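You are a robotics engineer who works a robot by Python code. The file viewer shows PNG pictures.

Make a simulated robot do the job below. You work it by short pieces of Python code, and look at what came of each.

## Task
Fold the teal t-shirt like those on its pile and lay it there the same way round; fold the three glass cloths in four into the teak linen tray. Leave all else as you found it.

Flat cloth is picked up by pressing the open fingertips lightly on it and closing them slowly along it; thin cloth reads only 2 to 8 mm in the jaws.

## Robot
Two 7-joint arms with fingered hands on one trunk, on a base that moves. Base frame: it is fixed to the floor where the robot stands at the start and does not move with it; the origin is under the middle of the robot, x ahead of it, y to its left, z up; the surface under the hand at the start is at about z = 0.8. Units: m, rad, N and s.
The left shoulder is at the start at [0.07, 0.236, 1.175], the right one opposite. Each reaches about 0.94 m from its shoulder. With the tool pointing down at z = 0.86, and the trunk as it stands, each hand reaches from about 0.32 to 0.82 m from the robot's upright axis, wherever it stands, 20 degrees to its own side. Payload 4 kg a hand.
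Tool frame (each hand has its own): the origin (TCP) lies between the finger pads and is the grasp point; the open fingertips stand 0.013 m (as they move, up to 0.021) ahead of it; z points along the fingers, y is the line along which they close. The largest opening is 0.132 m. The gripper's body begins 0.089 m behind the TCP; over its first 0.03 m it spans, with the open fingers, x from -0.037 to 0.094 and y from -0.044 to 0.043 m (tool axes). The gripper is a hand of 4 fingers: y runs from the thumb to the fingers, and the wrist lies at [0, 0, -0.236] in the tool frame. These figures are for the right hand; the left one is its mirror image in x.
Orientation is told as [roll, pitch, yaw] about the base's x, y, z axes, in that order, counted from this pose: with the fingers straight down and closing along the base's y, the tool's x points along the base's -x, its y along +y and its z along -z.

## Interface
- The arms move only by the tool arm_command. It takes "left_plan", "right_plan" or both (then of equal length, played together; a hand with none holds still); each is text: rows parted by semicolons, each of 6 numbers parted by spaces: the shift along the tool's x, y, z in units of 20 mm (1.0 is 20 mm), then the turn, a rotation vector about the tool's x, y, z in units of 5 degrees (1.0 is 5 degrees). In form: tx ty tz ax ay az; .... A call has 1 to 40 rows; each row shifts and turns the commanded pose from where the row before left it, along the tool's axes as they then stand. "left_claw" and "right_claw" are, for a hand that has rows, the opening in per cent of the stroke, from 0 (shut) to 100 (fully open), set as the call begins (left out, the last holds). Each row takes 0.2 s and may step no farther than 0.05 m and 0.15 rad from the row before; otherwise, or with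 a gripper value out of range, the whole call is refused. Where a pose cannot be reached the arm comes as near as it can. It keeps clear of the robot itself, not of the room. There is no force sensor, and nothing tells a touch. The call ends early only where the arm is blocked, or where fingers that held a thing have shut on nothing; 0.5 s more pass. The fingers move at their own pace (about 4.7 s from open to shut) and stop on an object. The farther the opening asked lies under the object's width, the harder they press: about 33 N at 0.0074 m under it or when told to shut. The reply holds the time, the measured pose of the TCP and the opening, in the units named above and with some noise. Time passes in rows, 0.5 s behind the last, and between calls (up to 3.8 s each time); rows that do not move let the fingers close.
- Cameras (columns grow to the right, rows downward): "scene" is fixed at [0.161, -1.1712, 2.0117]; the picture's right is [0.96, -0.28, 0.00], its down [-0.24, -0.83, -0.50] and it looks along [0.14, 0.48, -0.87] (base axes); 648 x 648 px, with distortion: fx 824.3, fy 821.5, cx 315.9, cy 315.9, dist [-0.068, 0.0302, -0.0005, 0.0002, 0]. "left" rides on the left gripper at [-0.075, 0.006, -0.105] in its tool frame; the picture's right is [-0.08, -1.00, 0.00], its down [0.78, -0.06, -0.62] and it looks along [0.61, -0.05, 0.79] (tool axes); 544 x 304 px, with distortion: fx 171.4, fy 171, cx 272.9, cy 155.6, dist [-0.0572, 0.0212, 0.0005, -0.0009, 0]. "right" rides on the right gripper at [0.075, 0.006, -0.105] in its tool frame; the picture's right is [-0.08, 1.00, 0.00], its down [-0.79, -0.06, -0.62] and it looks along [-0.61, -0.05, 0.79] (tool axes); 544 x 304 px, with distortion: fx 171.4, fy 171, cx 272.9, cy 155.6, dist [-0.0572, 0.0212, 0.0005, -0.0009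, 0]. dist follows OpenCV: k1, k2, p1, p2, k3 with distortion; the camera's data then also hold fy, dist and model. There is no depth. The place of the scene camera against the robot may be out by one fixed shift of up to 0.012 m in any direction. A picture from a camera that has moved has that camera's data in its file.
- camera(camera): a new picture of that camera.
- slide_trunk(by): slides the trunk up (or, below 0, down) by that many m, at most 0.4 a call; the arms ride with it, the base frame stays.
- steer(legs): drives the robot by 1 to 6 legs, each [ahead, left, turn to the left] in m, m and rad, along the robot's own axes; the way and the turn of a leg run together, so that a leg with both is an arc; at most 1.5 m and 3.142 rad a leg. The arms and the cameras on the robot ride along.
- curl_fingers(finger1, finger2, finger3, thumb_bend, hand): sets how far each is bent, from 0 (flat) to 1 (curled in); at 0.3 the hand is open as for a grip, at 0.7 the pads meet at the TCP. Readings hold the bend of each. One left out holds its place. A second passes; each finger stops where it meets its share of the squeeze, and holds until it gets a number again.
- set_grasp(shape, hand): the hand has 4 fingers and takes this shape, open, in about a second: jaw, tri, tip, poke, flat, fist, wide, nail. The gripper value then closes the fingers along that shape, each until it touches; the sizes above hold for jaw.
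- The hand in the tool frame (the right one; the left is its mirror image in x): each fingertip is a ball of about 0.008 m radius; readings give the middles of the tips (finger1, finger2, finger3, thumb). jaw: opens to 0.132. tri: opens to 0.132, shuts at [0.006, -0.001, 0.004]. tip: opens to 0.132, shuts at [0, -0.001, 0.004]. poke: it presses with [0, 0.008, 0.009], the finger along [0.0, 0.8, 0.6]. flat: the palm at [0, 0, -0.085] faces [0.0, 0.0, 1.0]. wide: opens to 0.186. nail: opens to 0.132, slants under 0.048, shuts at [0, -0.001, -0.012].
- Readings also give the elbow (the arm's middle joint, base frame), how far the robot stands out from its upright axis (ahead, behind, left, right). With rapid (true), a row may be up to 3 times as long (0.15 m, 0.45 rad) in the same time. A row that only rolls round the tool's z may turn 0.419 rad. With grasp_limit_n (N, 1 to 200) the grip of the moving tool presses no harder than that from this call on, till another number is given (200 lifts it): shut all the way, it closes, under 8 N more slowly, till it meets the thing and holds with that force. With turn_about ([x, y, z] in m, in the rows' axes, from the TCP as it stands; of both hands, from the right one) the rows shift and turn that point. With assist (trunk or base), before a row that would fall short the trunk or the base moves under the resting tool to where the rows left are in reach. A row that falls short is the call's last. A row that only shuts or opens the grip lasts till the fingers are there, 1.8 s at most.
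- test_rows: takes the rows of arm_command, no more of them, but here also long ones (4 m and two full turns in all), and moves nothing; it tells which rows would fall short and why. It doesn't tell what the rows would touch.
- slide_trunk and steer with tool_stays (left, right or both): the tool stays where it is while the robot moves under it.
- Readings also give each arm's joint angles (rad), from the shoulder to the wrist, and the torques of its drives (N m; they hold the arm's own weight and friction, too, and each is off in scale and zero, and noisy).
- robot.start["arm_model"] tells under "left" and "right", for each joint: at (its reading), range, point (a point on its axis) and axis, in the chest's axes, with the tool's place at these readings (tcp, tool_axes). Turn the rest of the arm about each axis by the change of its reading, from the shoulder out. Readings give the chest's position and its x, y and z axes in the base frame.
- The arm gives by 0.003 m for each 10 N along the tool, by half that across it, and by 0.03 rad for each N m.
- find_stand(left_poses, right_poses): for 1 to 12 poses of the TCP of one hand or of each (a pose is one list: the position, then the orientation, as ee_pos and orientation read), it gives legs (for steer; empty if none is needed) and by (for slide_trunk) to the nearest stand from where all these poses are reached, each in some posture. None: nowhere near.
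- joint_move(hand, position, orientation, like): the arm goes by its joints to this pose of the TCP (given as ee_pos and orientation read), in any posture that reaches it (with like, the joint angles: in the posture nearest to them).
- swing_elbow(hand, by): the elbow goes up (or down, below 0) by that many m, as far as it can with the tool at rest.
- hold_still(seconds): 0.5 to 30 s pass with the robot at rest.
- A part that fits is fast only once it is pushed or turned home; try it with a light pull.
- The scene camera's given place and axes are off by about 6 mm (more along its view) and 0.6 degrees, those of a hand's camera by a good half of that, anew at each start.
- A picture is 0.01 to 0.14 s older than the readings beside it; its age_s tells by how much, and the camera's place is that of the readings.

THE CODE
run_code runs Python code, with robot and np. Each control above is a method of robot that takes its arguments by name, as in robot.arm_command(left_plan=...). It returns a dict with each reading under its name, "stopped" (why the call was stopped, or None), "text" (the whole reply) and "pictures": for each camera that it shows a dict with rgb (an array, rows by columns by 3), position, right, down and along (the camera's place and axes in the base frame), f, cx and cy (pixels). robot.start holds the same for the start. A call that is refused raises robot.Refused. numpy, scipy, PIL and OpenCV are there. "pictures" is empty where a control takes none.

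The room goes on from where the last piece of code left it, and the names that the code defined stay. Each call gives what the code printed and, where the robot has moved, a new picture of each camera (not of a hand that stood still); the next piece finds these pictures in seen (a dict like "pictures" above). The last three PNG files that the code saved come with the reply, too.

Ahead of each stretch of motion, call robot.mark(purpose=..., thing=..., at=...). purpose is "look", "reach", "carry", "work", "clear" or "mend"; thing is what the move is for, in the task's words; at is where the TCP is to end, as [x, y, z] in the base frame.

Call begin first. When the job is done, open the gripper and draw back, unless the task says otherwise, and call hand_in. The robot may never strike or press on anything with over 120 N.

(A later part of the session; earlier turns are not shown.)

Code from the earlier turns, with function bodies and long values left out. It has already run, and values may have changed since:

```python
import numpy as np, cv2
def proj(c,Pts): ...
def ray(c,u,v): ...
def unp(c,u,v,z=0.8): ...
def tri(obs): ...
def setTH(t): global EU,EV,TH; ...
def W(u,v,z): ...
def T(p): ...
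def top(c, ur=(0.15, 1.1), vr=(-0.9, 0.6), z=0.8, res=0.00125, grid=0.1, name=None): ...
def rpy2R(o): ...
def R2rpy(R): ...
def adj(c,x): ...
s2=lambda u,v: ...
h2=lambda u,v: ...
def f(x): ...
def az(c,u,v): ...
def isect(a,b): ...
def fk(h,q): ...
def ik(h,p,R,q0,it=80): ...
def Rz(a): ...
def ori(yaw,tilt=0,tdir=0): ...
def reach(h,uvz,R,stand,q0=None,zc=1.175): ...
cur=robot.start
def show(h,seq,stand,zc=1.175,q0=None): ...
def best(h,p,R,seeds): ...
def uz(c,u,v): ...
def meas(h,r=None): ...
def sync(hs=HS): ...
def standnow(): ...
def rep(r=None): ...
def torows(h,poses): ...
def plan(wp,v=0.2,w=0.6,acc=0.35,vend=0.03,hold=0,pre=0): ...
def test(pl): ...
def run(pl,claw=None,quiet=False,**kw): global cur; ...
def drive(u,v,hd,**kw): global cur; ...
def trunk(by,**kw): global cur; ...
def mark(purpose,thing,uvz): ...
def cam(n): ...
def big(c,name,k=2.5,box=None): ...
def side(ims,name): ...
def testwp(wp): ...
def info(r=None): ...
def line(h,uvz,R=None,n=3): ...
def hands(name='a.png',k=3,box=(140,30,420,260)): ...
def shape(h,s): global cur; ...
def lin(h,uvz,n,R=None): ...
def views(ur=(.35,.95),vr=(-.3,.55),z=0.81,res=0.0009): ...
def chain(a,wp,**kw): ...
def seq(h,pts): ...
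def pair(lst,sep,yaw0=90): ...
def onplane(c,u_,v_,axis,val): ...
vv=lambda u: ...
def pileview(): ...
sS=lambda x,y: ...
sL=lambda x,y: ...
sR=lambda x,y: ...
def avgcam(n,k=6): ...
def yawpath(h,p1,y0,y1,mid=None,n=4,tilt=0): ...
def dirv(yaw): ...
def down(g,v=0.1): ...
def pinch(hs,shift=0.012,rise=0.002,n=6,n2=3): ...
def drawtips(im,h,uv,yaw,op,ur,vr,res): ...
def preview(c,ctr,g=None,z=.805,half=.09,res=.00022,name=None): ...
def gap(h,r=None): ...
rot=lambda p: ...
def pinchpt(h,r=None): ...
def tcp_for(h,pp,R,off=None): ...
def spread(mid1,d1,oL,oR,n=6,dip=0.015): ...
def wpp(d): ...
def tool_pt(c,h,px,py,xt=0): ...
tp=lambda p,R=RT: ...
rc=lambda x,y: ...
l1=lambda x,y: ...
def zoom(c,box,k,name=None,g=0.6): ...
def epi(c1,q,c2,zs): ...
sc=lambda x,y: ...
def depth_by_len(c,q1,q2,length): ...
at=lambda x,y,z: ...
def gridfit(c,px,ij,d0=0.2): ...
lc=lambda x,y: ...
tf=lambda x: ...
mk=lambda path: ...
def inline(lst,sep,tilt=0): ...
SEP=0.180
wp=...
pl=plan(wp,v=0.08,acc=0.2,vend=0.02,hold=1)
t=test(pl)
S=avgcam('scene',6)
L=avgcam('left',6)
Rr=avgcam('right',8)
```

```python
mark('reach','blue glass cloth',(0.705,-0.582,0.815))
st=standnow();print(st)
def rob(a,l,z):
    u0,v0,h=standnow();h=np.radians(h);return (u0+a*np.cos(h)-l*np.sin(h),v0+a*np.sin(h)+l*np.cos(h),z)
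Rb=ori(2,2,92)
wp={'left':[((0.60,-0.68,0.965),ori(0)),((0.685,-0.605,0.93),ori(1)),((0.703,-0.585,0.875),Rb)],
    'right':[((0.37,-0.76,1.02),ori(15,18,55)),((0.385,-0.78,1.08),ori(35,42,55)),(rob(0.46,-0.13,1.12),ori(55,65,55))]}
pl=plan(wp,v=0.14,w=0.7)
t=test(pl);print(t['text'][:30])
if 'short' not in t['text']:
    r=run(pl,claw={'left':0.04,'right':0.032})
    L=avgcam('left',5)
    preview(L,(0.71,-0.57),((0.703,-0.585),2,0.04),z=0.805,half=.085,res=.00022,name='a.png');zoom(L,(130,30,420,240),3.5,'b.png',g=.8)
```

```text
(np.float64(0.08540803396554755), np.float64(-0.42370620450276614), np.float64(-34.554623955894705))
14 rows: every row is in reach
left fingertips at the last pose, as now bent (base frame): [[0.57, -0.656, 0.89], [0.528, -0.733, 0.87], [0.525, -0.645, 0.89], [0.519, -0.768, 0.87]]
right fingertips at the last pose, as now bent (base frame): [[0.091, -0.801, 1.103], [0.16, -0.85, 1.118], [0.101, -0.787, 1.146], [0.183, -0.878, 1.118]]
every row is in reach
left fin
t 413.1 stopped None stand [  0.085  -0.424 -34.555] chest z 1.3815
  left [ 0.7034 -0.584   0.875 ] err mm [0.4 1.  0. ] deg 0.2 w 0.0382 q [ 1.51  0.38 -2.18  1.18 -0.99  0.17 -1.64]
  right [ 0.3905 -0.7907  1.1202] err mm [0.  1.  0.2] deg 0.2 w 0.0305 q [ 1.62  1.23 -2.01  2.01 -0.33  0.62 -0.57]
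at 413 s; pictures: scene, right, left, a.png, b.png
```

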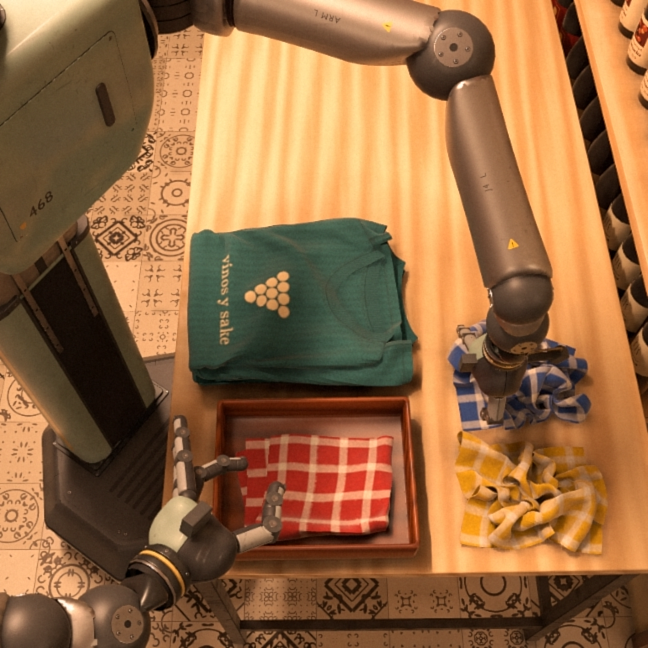

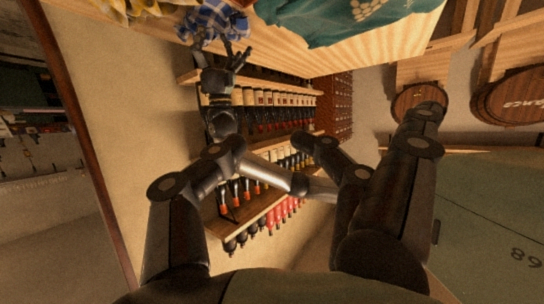

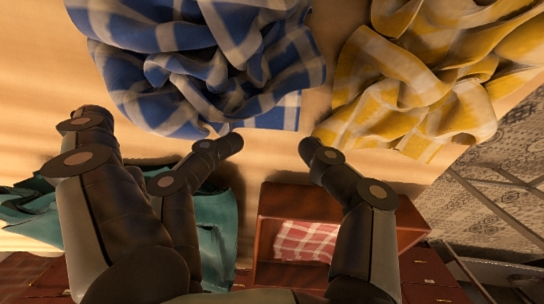

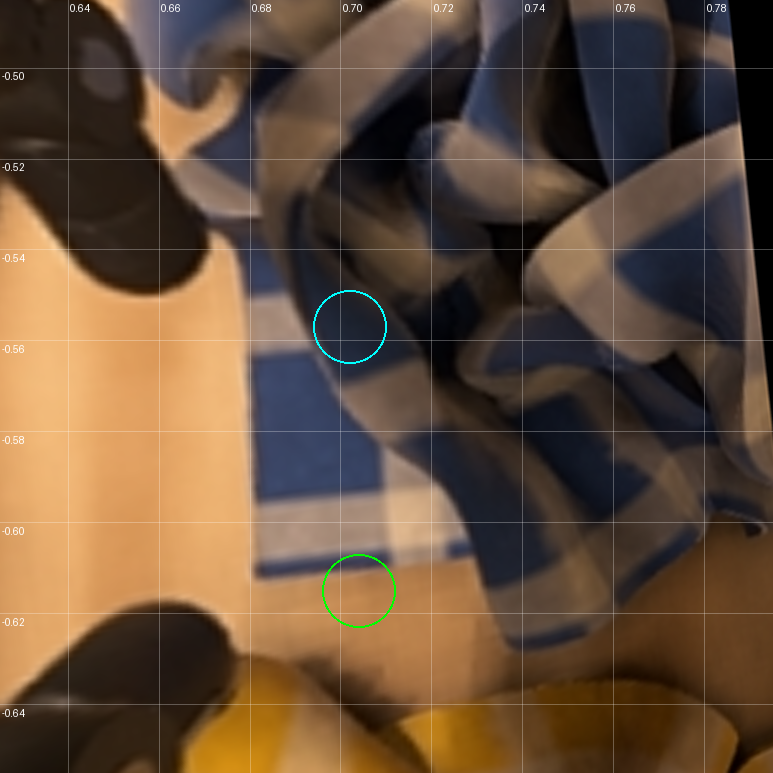

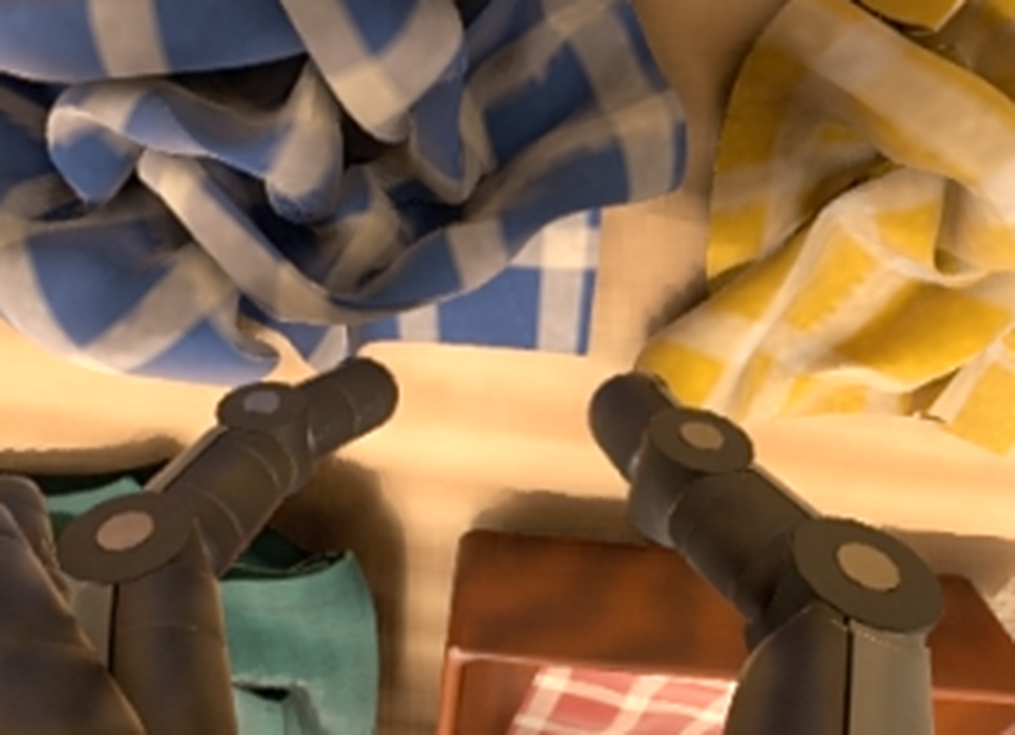

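```python
import inspect
print(standnow()); 
try:
    rep()
except Exception as e: print(e)
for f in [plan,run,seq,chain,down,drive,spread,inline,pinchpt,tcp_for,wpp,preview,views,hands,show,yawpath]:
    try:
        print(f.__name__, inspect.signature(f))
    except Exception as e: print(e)
cl=avgcam('left',4)
cs=avgcam('scene',3)
print(type(cl), cl.keys())
```

```text
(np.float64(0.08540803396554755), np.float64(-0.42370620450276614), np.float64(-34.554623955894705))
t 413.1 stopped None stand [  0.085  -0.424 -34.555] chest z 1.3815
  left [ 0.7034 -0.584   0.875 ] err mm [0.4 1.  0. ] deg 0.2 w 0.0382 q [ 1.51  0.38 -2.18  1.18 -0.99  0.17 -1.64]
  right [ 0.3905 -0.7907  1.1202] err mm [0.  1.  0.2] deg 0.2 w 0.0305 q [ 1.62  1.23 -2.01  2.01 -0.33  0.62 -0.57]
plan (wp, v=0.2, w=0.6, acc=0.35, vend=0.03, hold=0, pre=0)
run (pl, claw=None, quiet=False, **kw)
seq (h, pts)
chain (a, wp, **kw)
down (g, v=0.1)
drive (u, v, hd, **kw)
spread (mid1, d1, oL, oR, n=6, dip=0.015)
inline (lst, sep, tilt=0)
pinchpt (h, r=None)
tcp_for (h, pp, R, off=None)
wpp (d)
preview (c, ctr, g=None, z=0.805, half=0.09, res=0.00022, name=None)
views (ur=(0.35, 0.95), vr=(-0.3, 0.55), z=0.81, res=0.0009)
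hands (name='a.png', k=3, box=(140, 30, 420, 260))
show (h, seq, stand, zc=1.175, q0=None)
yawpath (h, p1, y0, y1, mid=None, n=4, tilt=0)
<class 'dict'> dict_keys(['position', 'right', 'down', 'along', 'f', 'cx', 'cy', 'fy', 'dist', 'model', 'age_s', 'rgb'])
at 413 s; pictures: none, as the robot has not moved
```

```python
preview(cl,(0.70,-0.58),((0.701,-0.575),2,0.04),z=0.807,half=0.09,res=0.00022,name='a.png')
from PIL import Image
Image.fromarray(np.clip(cl['rgb'],0,255).astype(np.uint8)).resize((1632,912),Image.LANCZOS).save('b.png')
Image.fromarray(np.clip(cs['rgb'],0,255).astype(np.uint8)).resize((1296,1296),Image.LANCZOS).save('c.png')
```

```text
at 413 s; pictures: a.png, b.png, c.png
```

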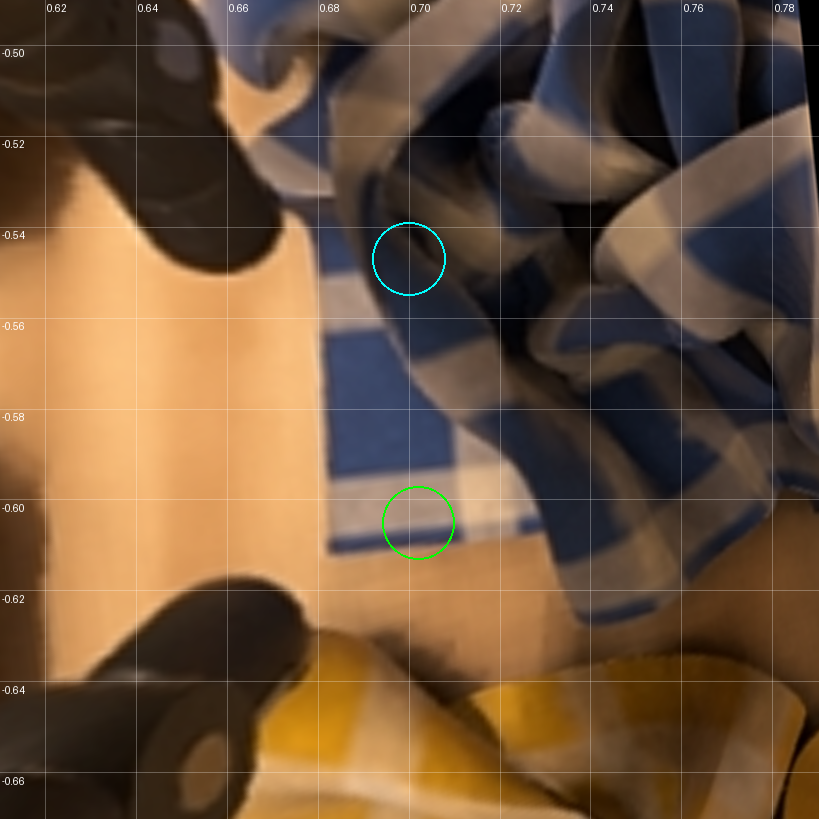

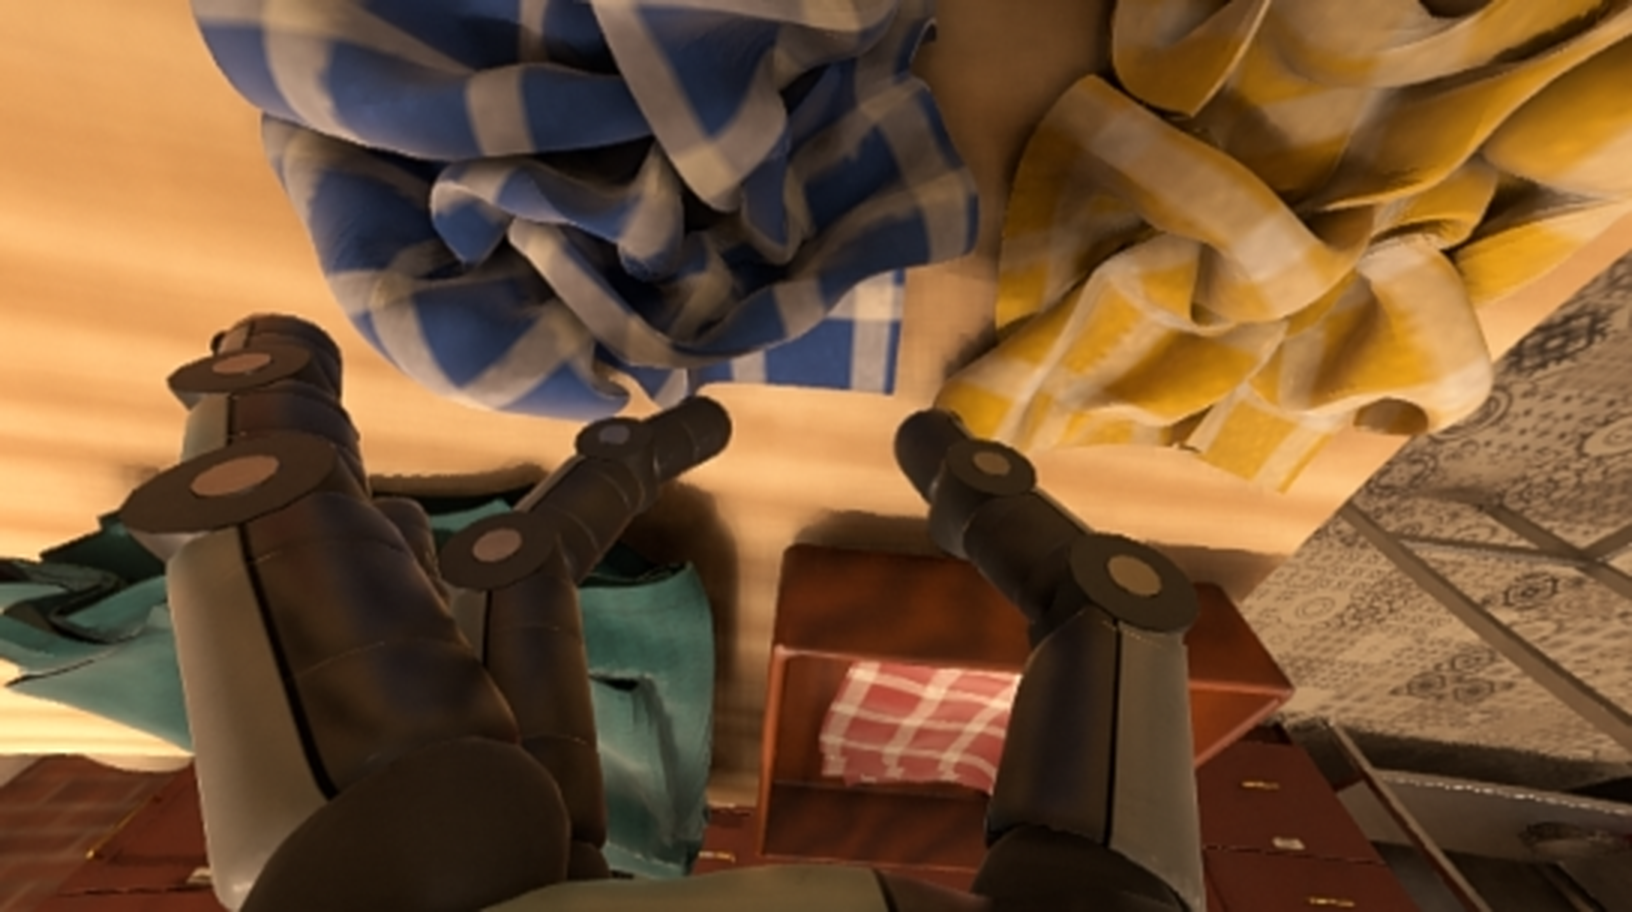

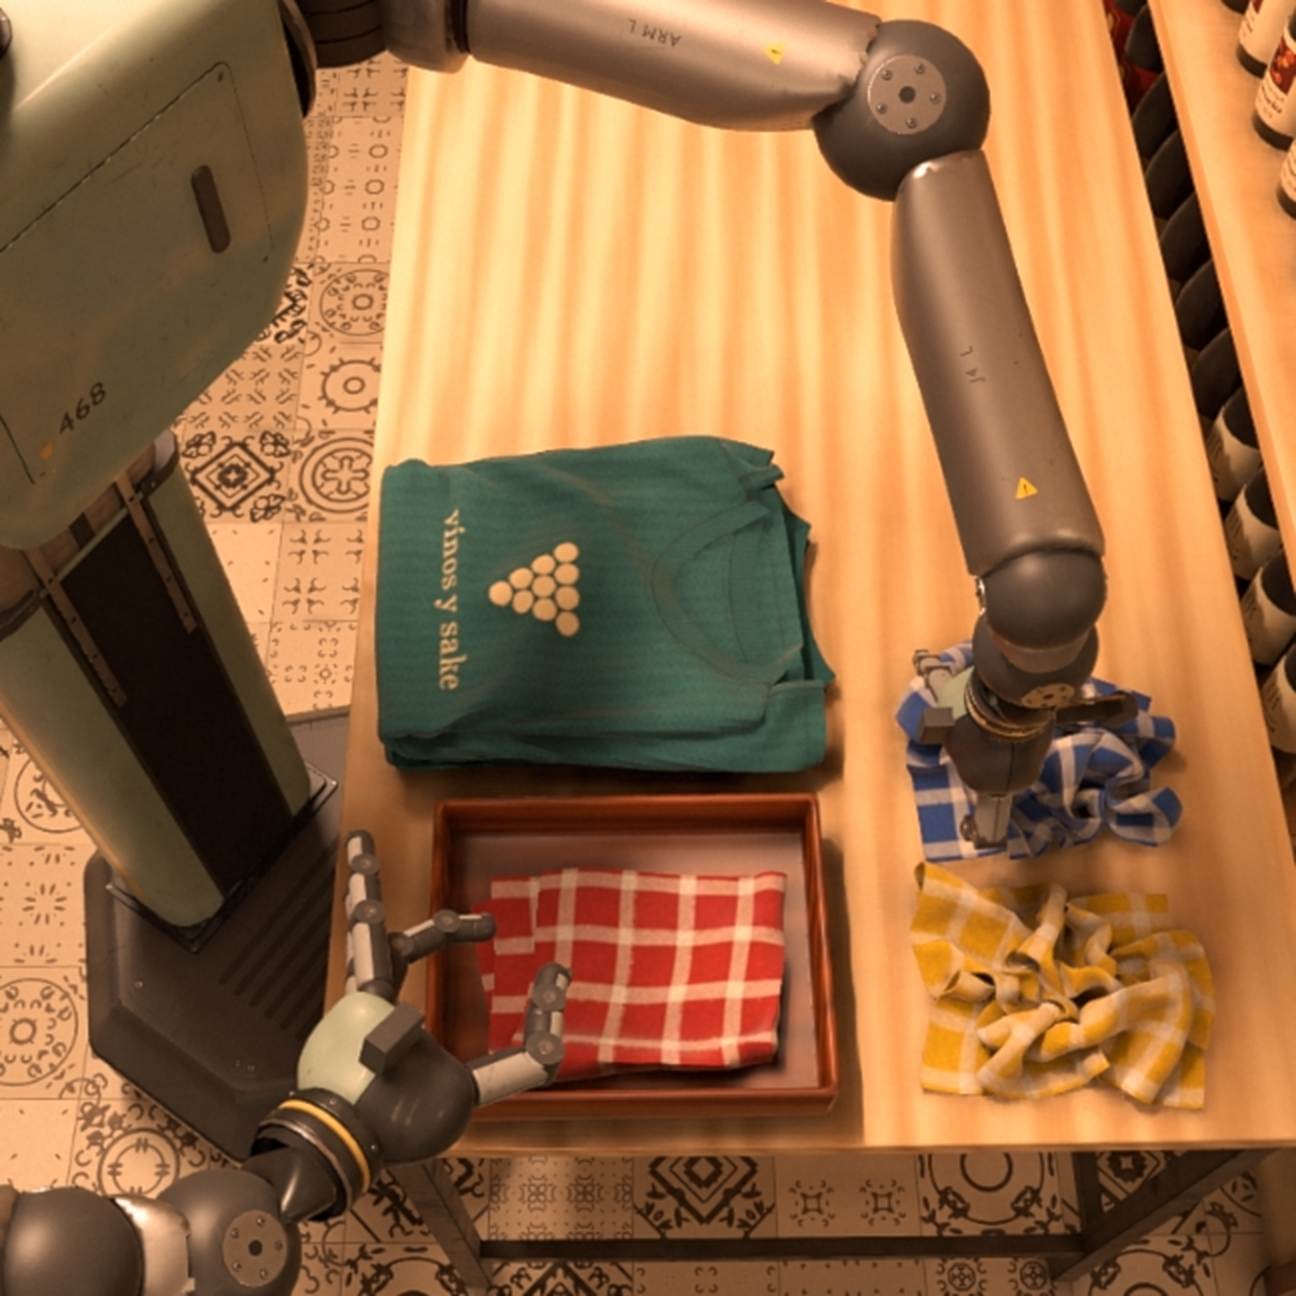

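```python
mark('reach','blue glass cloth',(0.698,-0.575,0.813))
pl=plan({'left':[((0.699,-0.577,0.84),Rb),((0.698,-0.5755,0.826),Rb),((0.698,-0.5755,0.813),Rb)]},v=0.08,vend=0.015)
t=test(pl);print(t['text'][:200])
r=run(pl,claw={'left':0.038})
cl=avgcam('left',3)
preview(cl,(0.70,-0.58),None,z=0.807,half=0.07,res=0.0002,name='a.png')
print(cur['left_fingertips'])
```

```text
5 rows: every row is in reach
left fingertips at the last pose, as now bent (base frame): [[0.567, -0.646, 0.828], [0.528, -0.712, 0.808], [0.523, -0.635, 0.828], [0.515, -0.768, 0.808]]
every row is in reach
left fingertips at the last pose, as now bent (base frame): [[0.567, -0.646, 0.828], [0.528, -0.712, 0.808], [0.523, -0.635, 0.828], [0.515, -0.768, 0.808]]
t 414.5 stopped None stand [  0.085  -0.424 -34.555] chest z 1.3818
  left [ 0.6987 -0.576   0.8159] err mm [ 0.7 -0.5  2.9] deg 0.4 w 0.0365 q [ 1.39  0.35 -2.21  1.06 -0.9   0.16 -1.68]
  right [ 0.3896 -0.7908  1.1204] err mm [-0.9  0.9  0.4] deg 0.3 w 0.0305 q [ 1.62  1.23 -2.01  2.01 -0.33  0.62 -0.57]
[[-0.0229, 0.1021, -0.0124], [0.0005, 0.0271, 0.005], [0.0228, 0.102, -0.012], [0.0, -0.028, 0.0037]]
at 415 s; pictures: scene, left, a.png
```

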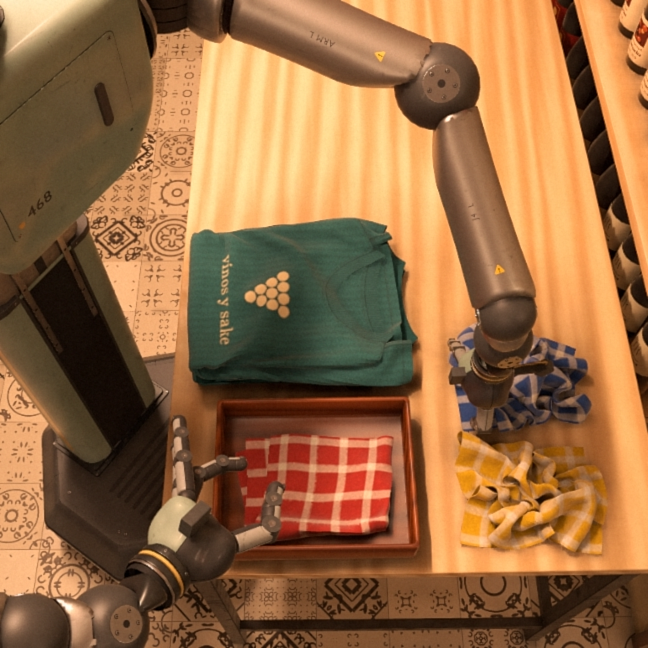

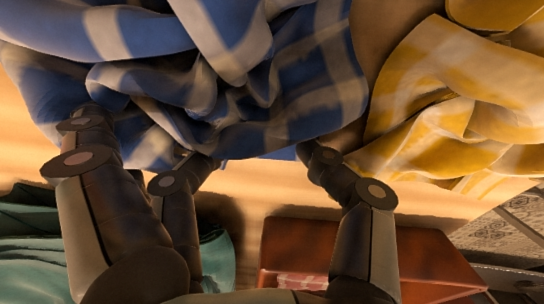

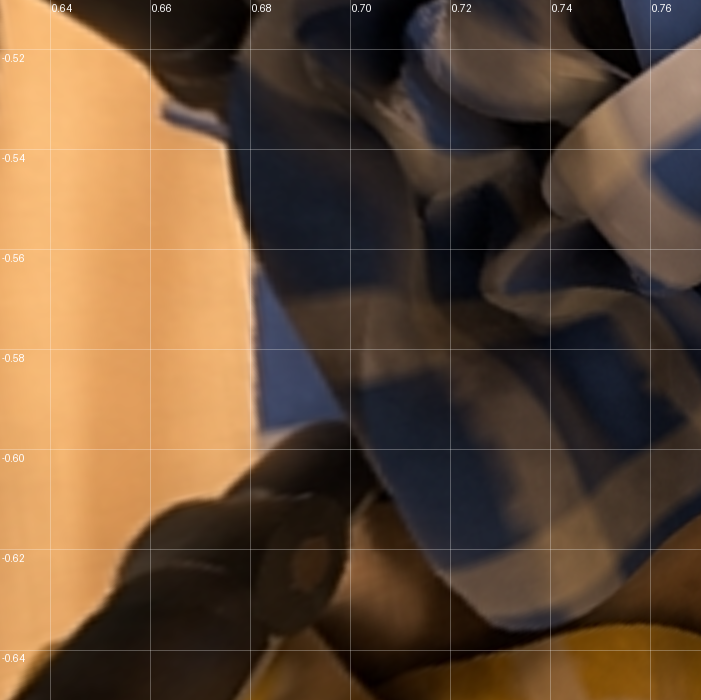

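```python
zoom(cl,(130,60,400,220),6,'a.png',g=0.55)
cs=avgcam('scene',4)
zoom(cs,(430,310,610,470),6,'b.png',g=0.7)
cr=avgcam('right',3)
big(cr,'c.png',3)
```

```text
at 415 s; pictures: a.png, b.png, c.png
```

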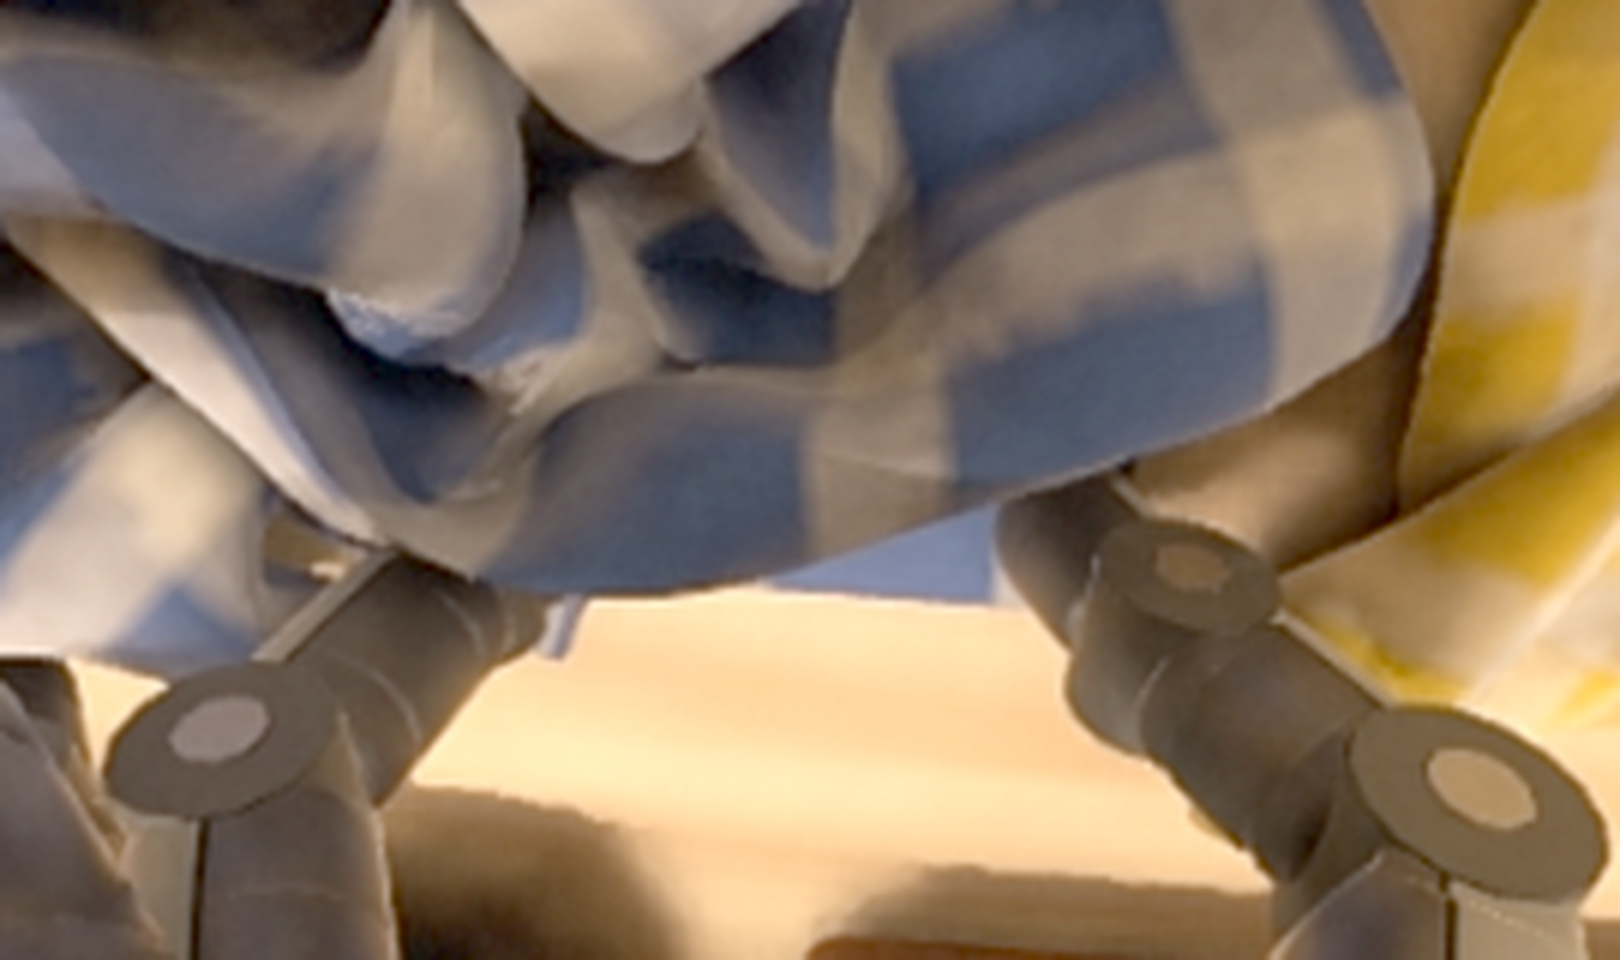

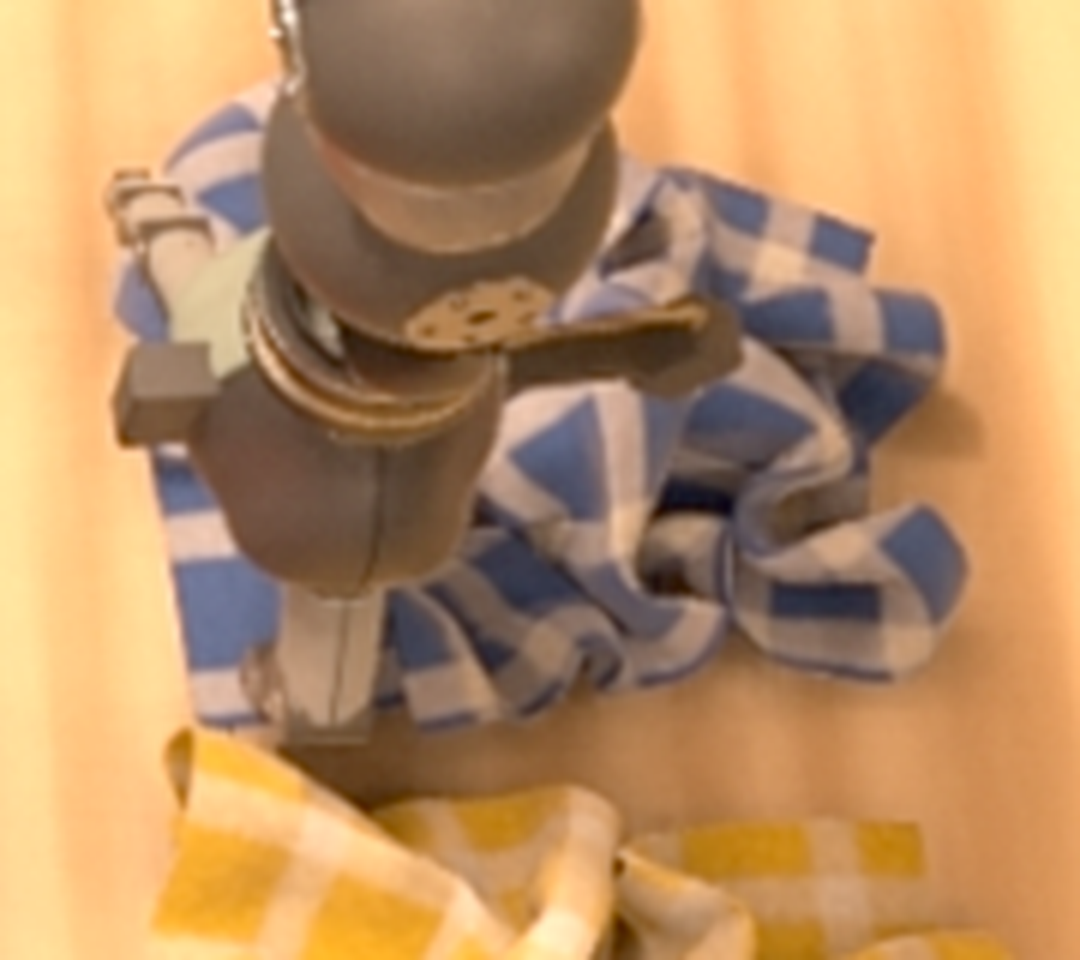

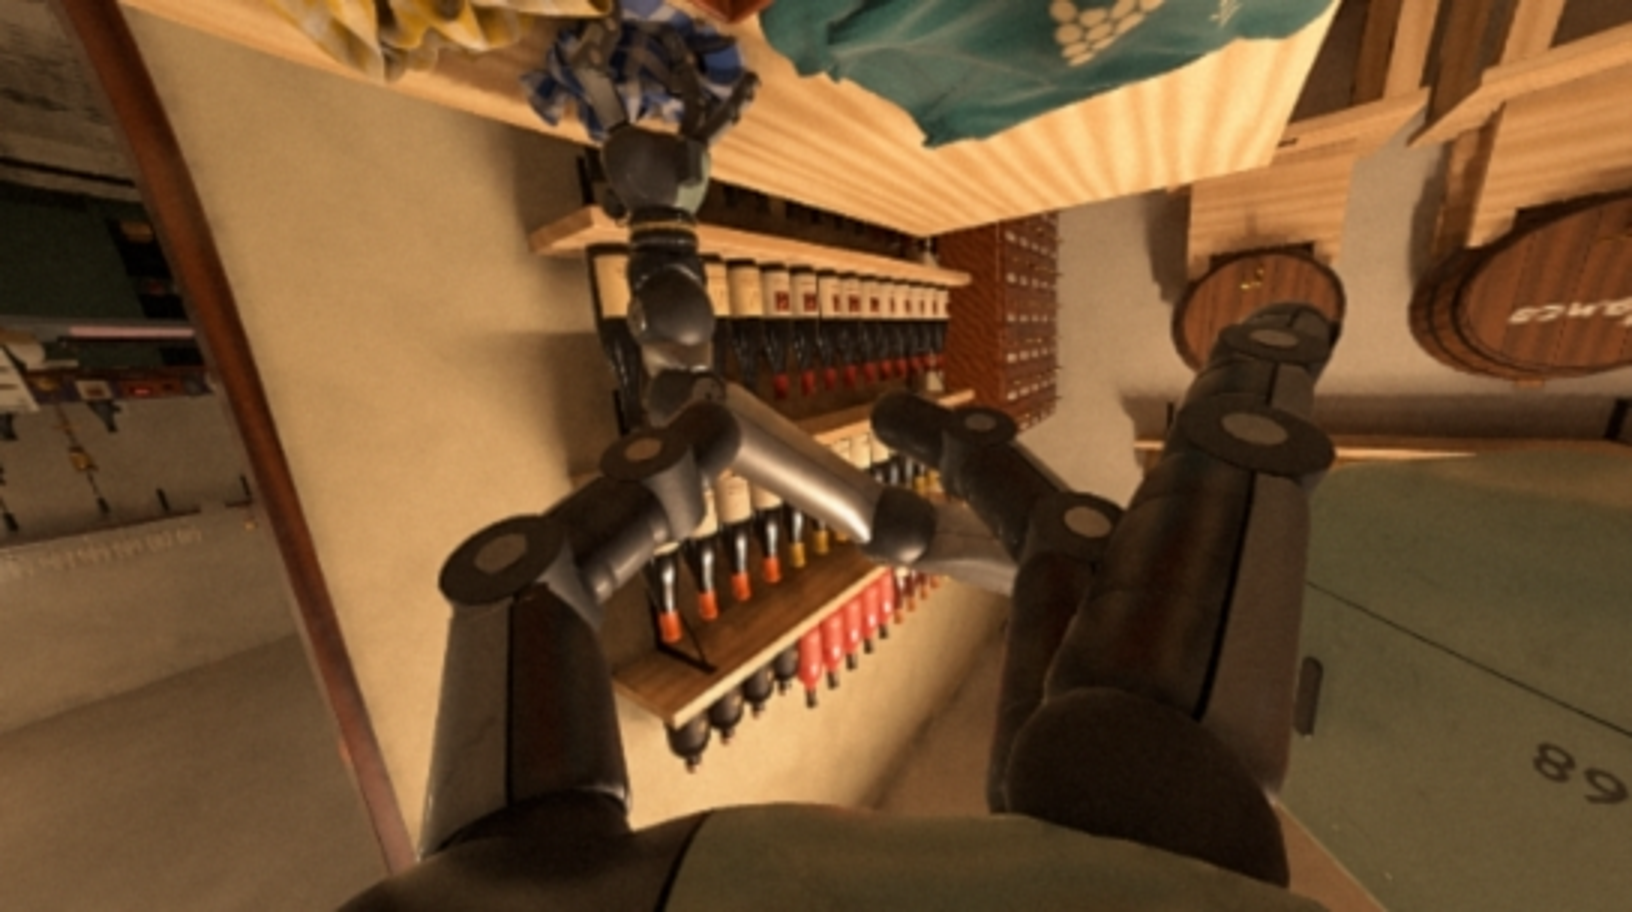

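```python
mark('work','blue glass cloth',(0.698,-0.575,0.814))
pl={'left':seq('left',[((0.698,-0.5755,0.8138),3)])}
r=run(pl,claw={'left':0.016},grasp_limit_n=12)
cl=avgcam('left',3);cs=avgcam('scene',3);cr=avgcam('right',3)
zoom(cl,(130,60,400,220),5,'a.png',g=0.55)
side([zoom(cs,(440,350,540,450),7,None,g=0.7),zoom(cr,(165,0,265,60),8,None,g=0.6)],'b.png')
```

```text
t 416.2 stopped None stand [  0.085  -0.424 -34.555] chest z 1.3814
  left [ 0.6985 -0.5752  0.8139] err mm [0.5 0.3 0.1] deg 0.2 w 0.0105 q [ 1.39  0.34 -2.21  1.06 -0.9   0.16 -1.68]
  right [ 0.3905 -0.7908  1.1203] err mm [-0.   0.8  0.3] deg 0.3 w 0.0305 q [ 1.62  1.23 -2.01  2.01 -0.33  0.62 -0.57]
at 417 s; pictures: scene, left, a.png, b.png
```

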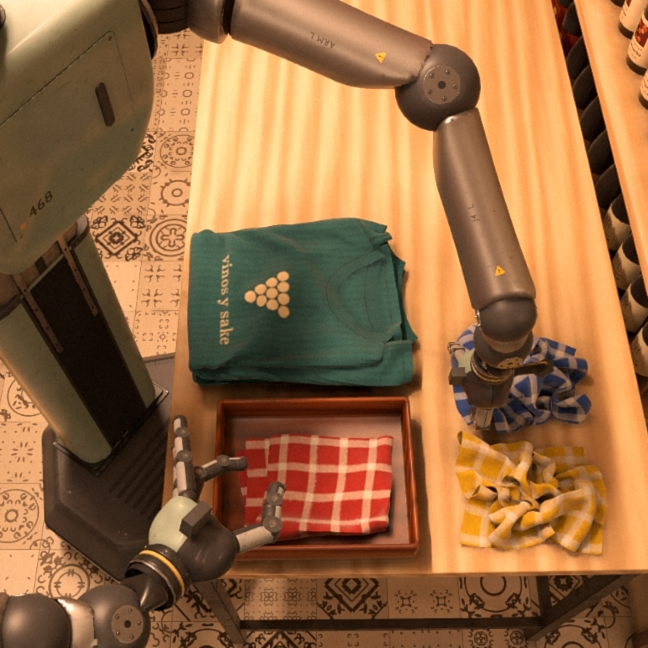

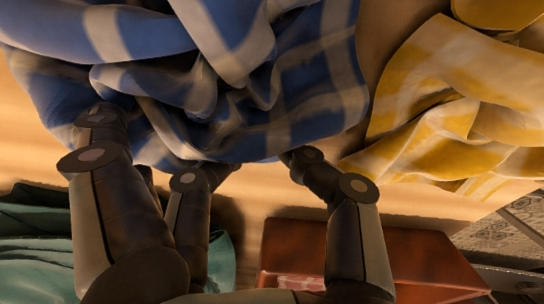

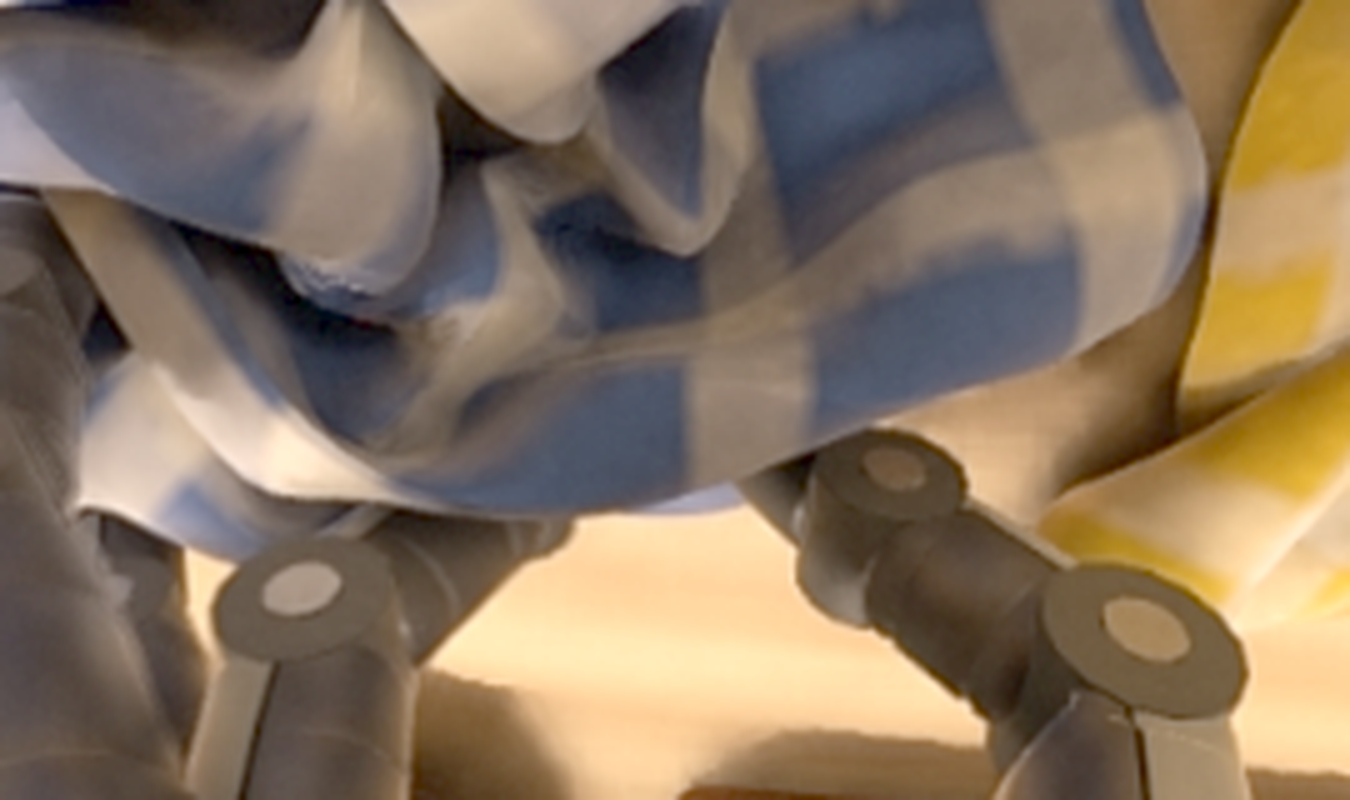

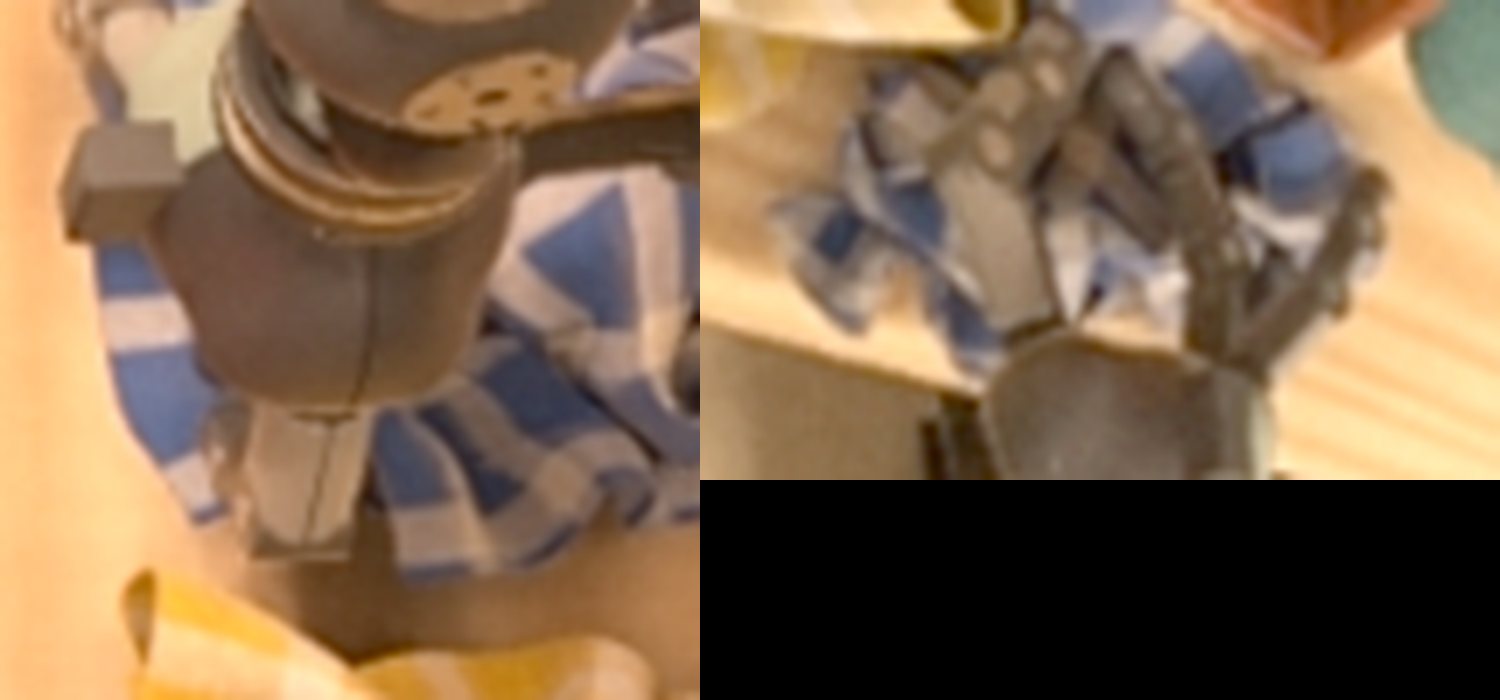

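```python
pl={'left':seq('left',[((0.698,-0.5755,0.8130),3)])}
r=run(pl,claw={'left':0.0},grasp_limit_n=12)
print(cur['left_fingertips'])
mark('carry','blue glass cloth',(0.69,-0.575,0.87))
pl=plan({'left':[((0.695,-0.5755,0.835),Rb),((0.688,-0.572,0.88),Rb)]},v=0.08)
r=run(pl)
cl=avgcam('left',3);cs=avgcam('scene',3);cr=avgcam('right',3)
zoom(cl,(130,40,400,220),5,'a.png',g=0.55)
side([zoom(cs,(430,320,560,450),6,None,g=0.7),zoom(cr,(155,0,275,80),7,None,g=0.6)],'b.png')
```

```text
t 418.4 stopped None stand [  0.085  -0.424 -34.555] chest z 1.3814
  left [ 0.6986 -0.5755  0.8139] err mm [ 0.6 -0.   0.9] deg 0.2 w 0.005 q [ 1.39  0.34 -2.21  1.06 -0.9   0.16 -1.68]
  right [ 0.3905 -0.791   1.1201] err mm [0.  0.6 0.1] deg 0.2 w 0.0305 q [ 1.62  1.23 -2.01  2.01 -0.33  0.62 -0.57]
[[-0.0227, 0.0891, -0.0005], [0.0004, 0.0042, 0.002], [0.0223, 0.082, 0.0012], [-0.0002, -0.0079, 0.001]]
t: 419.9
left_ee_pos: [0.5125, -0.733, 0.8799]
left_orientation: [0.031, 0.002, -0.236]
left_width: 0.0
left_shape: tip
left_bend: [0.02, 0.71, 0.02, 0.7]
left_fingertips: [[-0.023, 0.1004, -0.0108], [-0.0001, 0.0051, 0.0048], [0.023, 0.1022, -0.0109], [-0.0002, -0.0086, 0.0027]]
left_joint angles: [1.525, 0.443, -2.161, 1.295, -1.0, 0.115, -1.607]
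left_joint torques: [22.58, -0.65, 6.77, -2.34, -0.14, 0.26, -0.16]
left_elbow: [0.498, -0.5011, 1.3501]
right_ee_pos: [0.1672, -0.8659, 1.1202]
right_orientation: [0.005, -1.133, 0.684]
right_width: 0.0305
right_shape: tip
right_bend: [0.04, 0.6, 0.0, 0.61]
right_fingertips: [[0.0227, 0.0994, -0.0085], [0.0001, 0.0237, 0.0063], [-0.0233, 0.1036, 
t 419.9 stopped stopped in row 5 (left hand): the held thing left the tool; the commanded pose is now the measured one stand [  0.085  -0.424 -34.555] chest z 1.3814
  left [ 0.6883 -0.5712  0.8799] err mm [ 0.3  0.8 -0.1] deg 0.3 w 0.0 q [ 1.52  0.44 -2.16  1.3  -1.    0.12 -1.61]
  right [ 0.3905 -0.7908  1.1202] err mm [-0.1  0.9  0.2] deg 0.2 w 0.0305 q [ 1.62  1.23 -2.01  2.01 -0.33  0.62 -0.57]
at 420 s; pictures: scene, left, a.png, b.png
```

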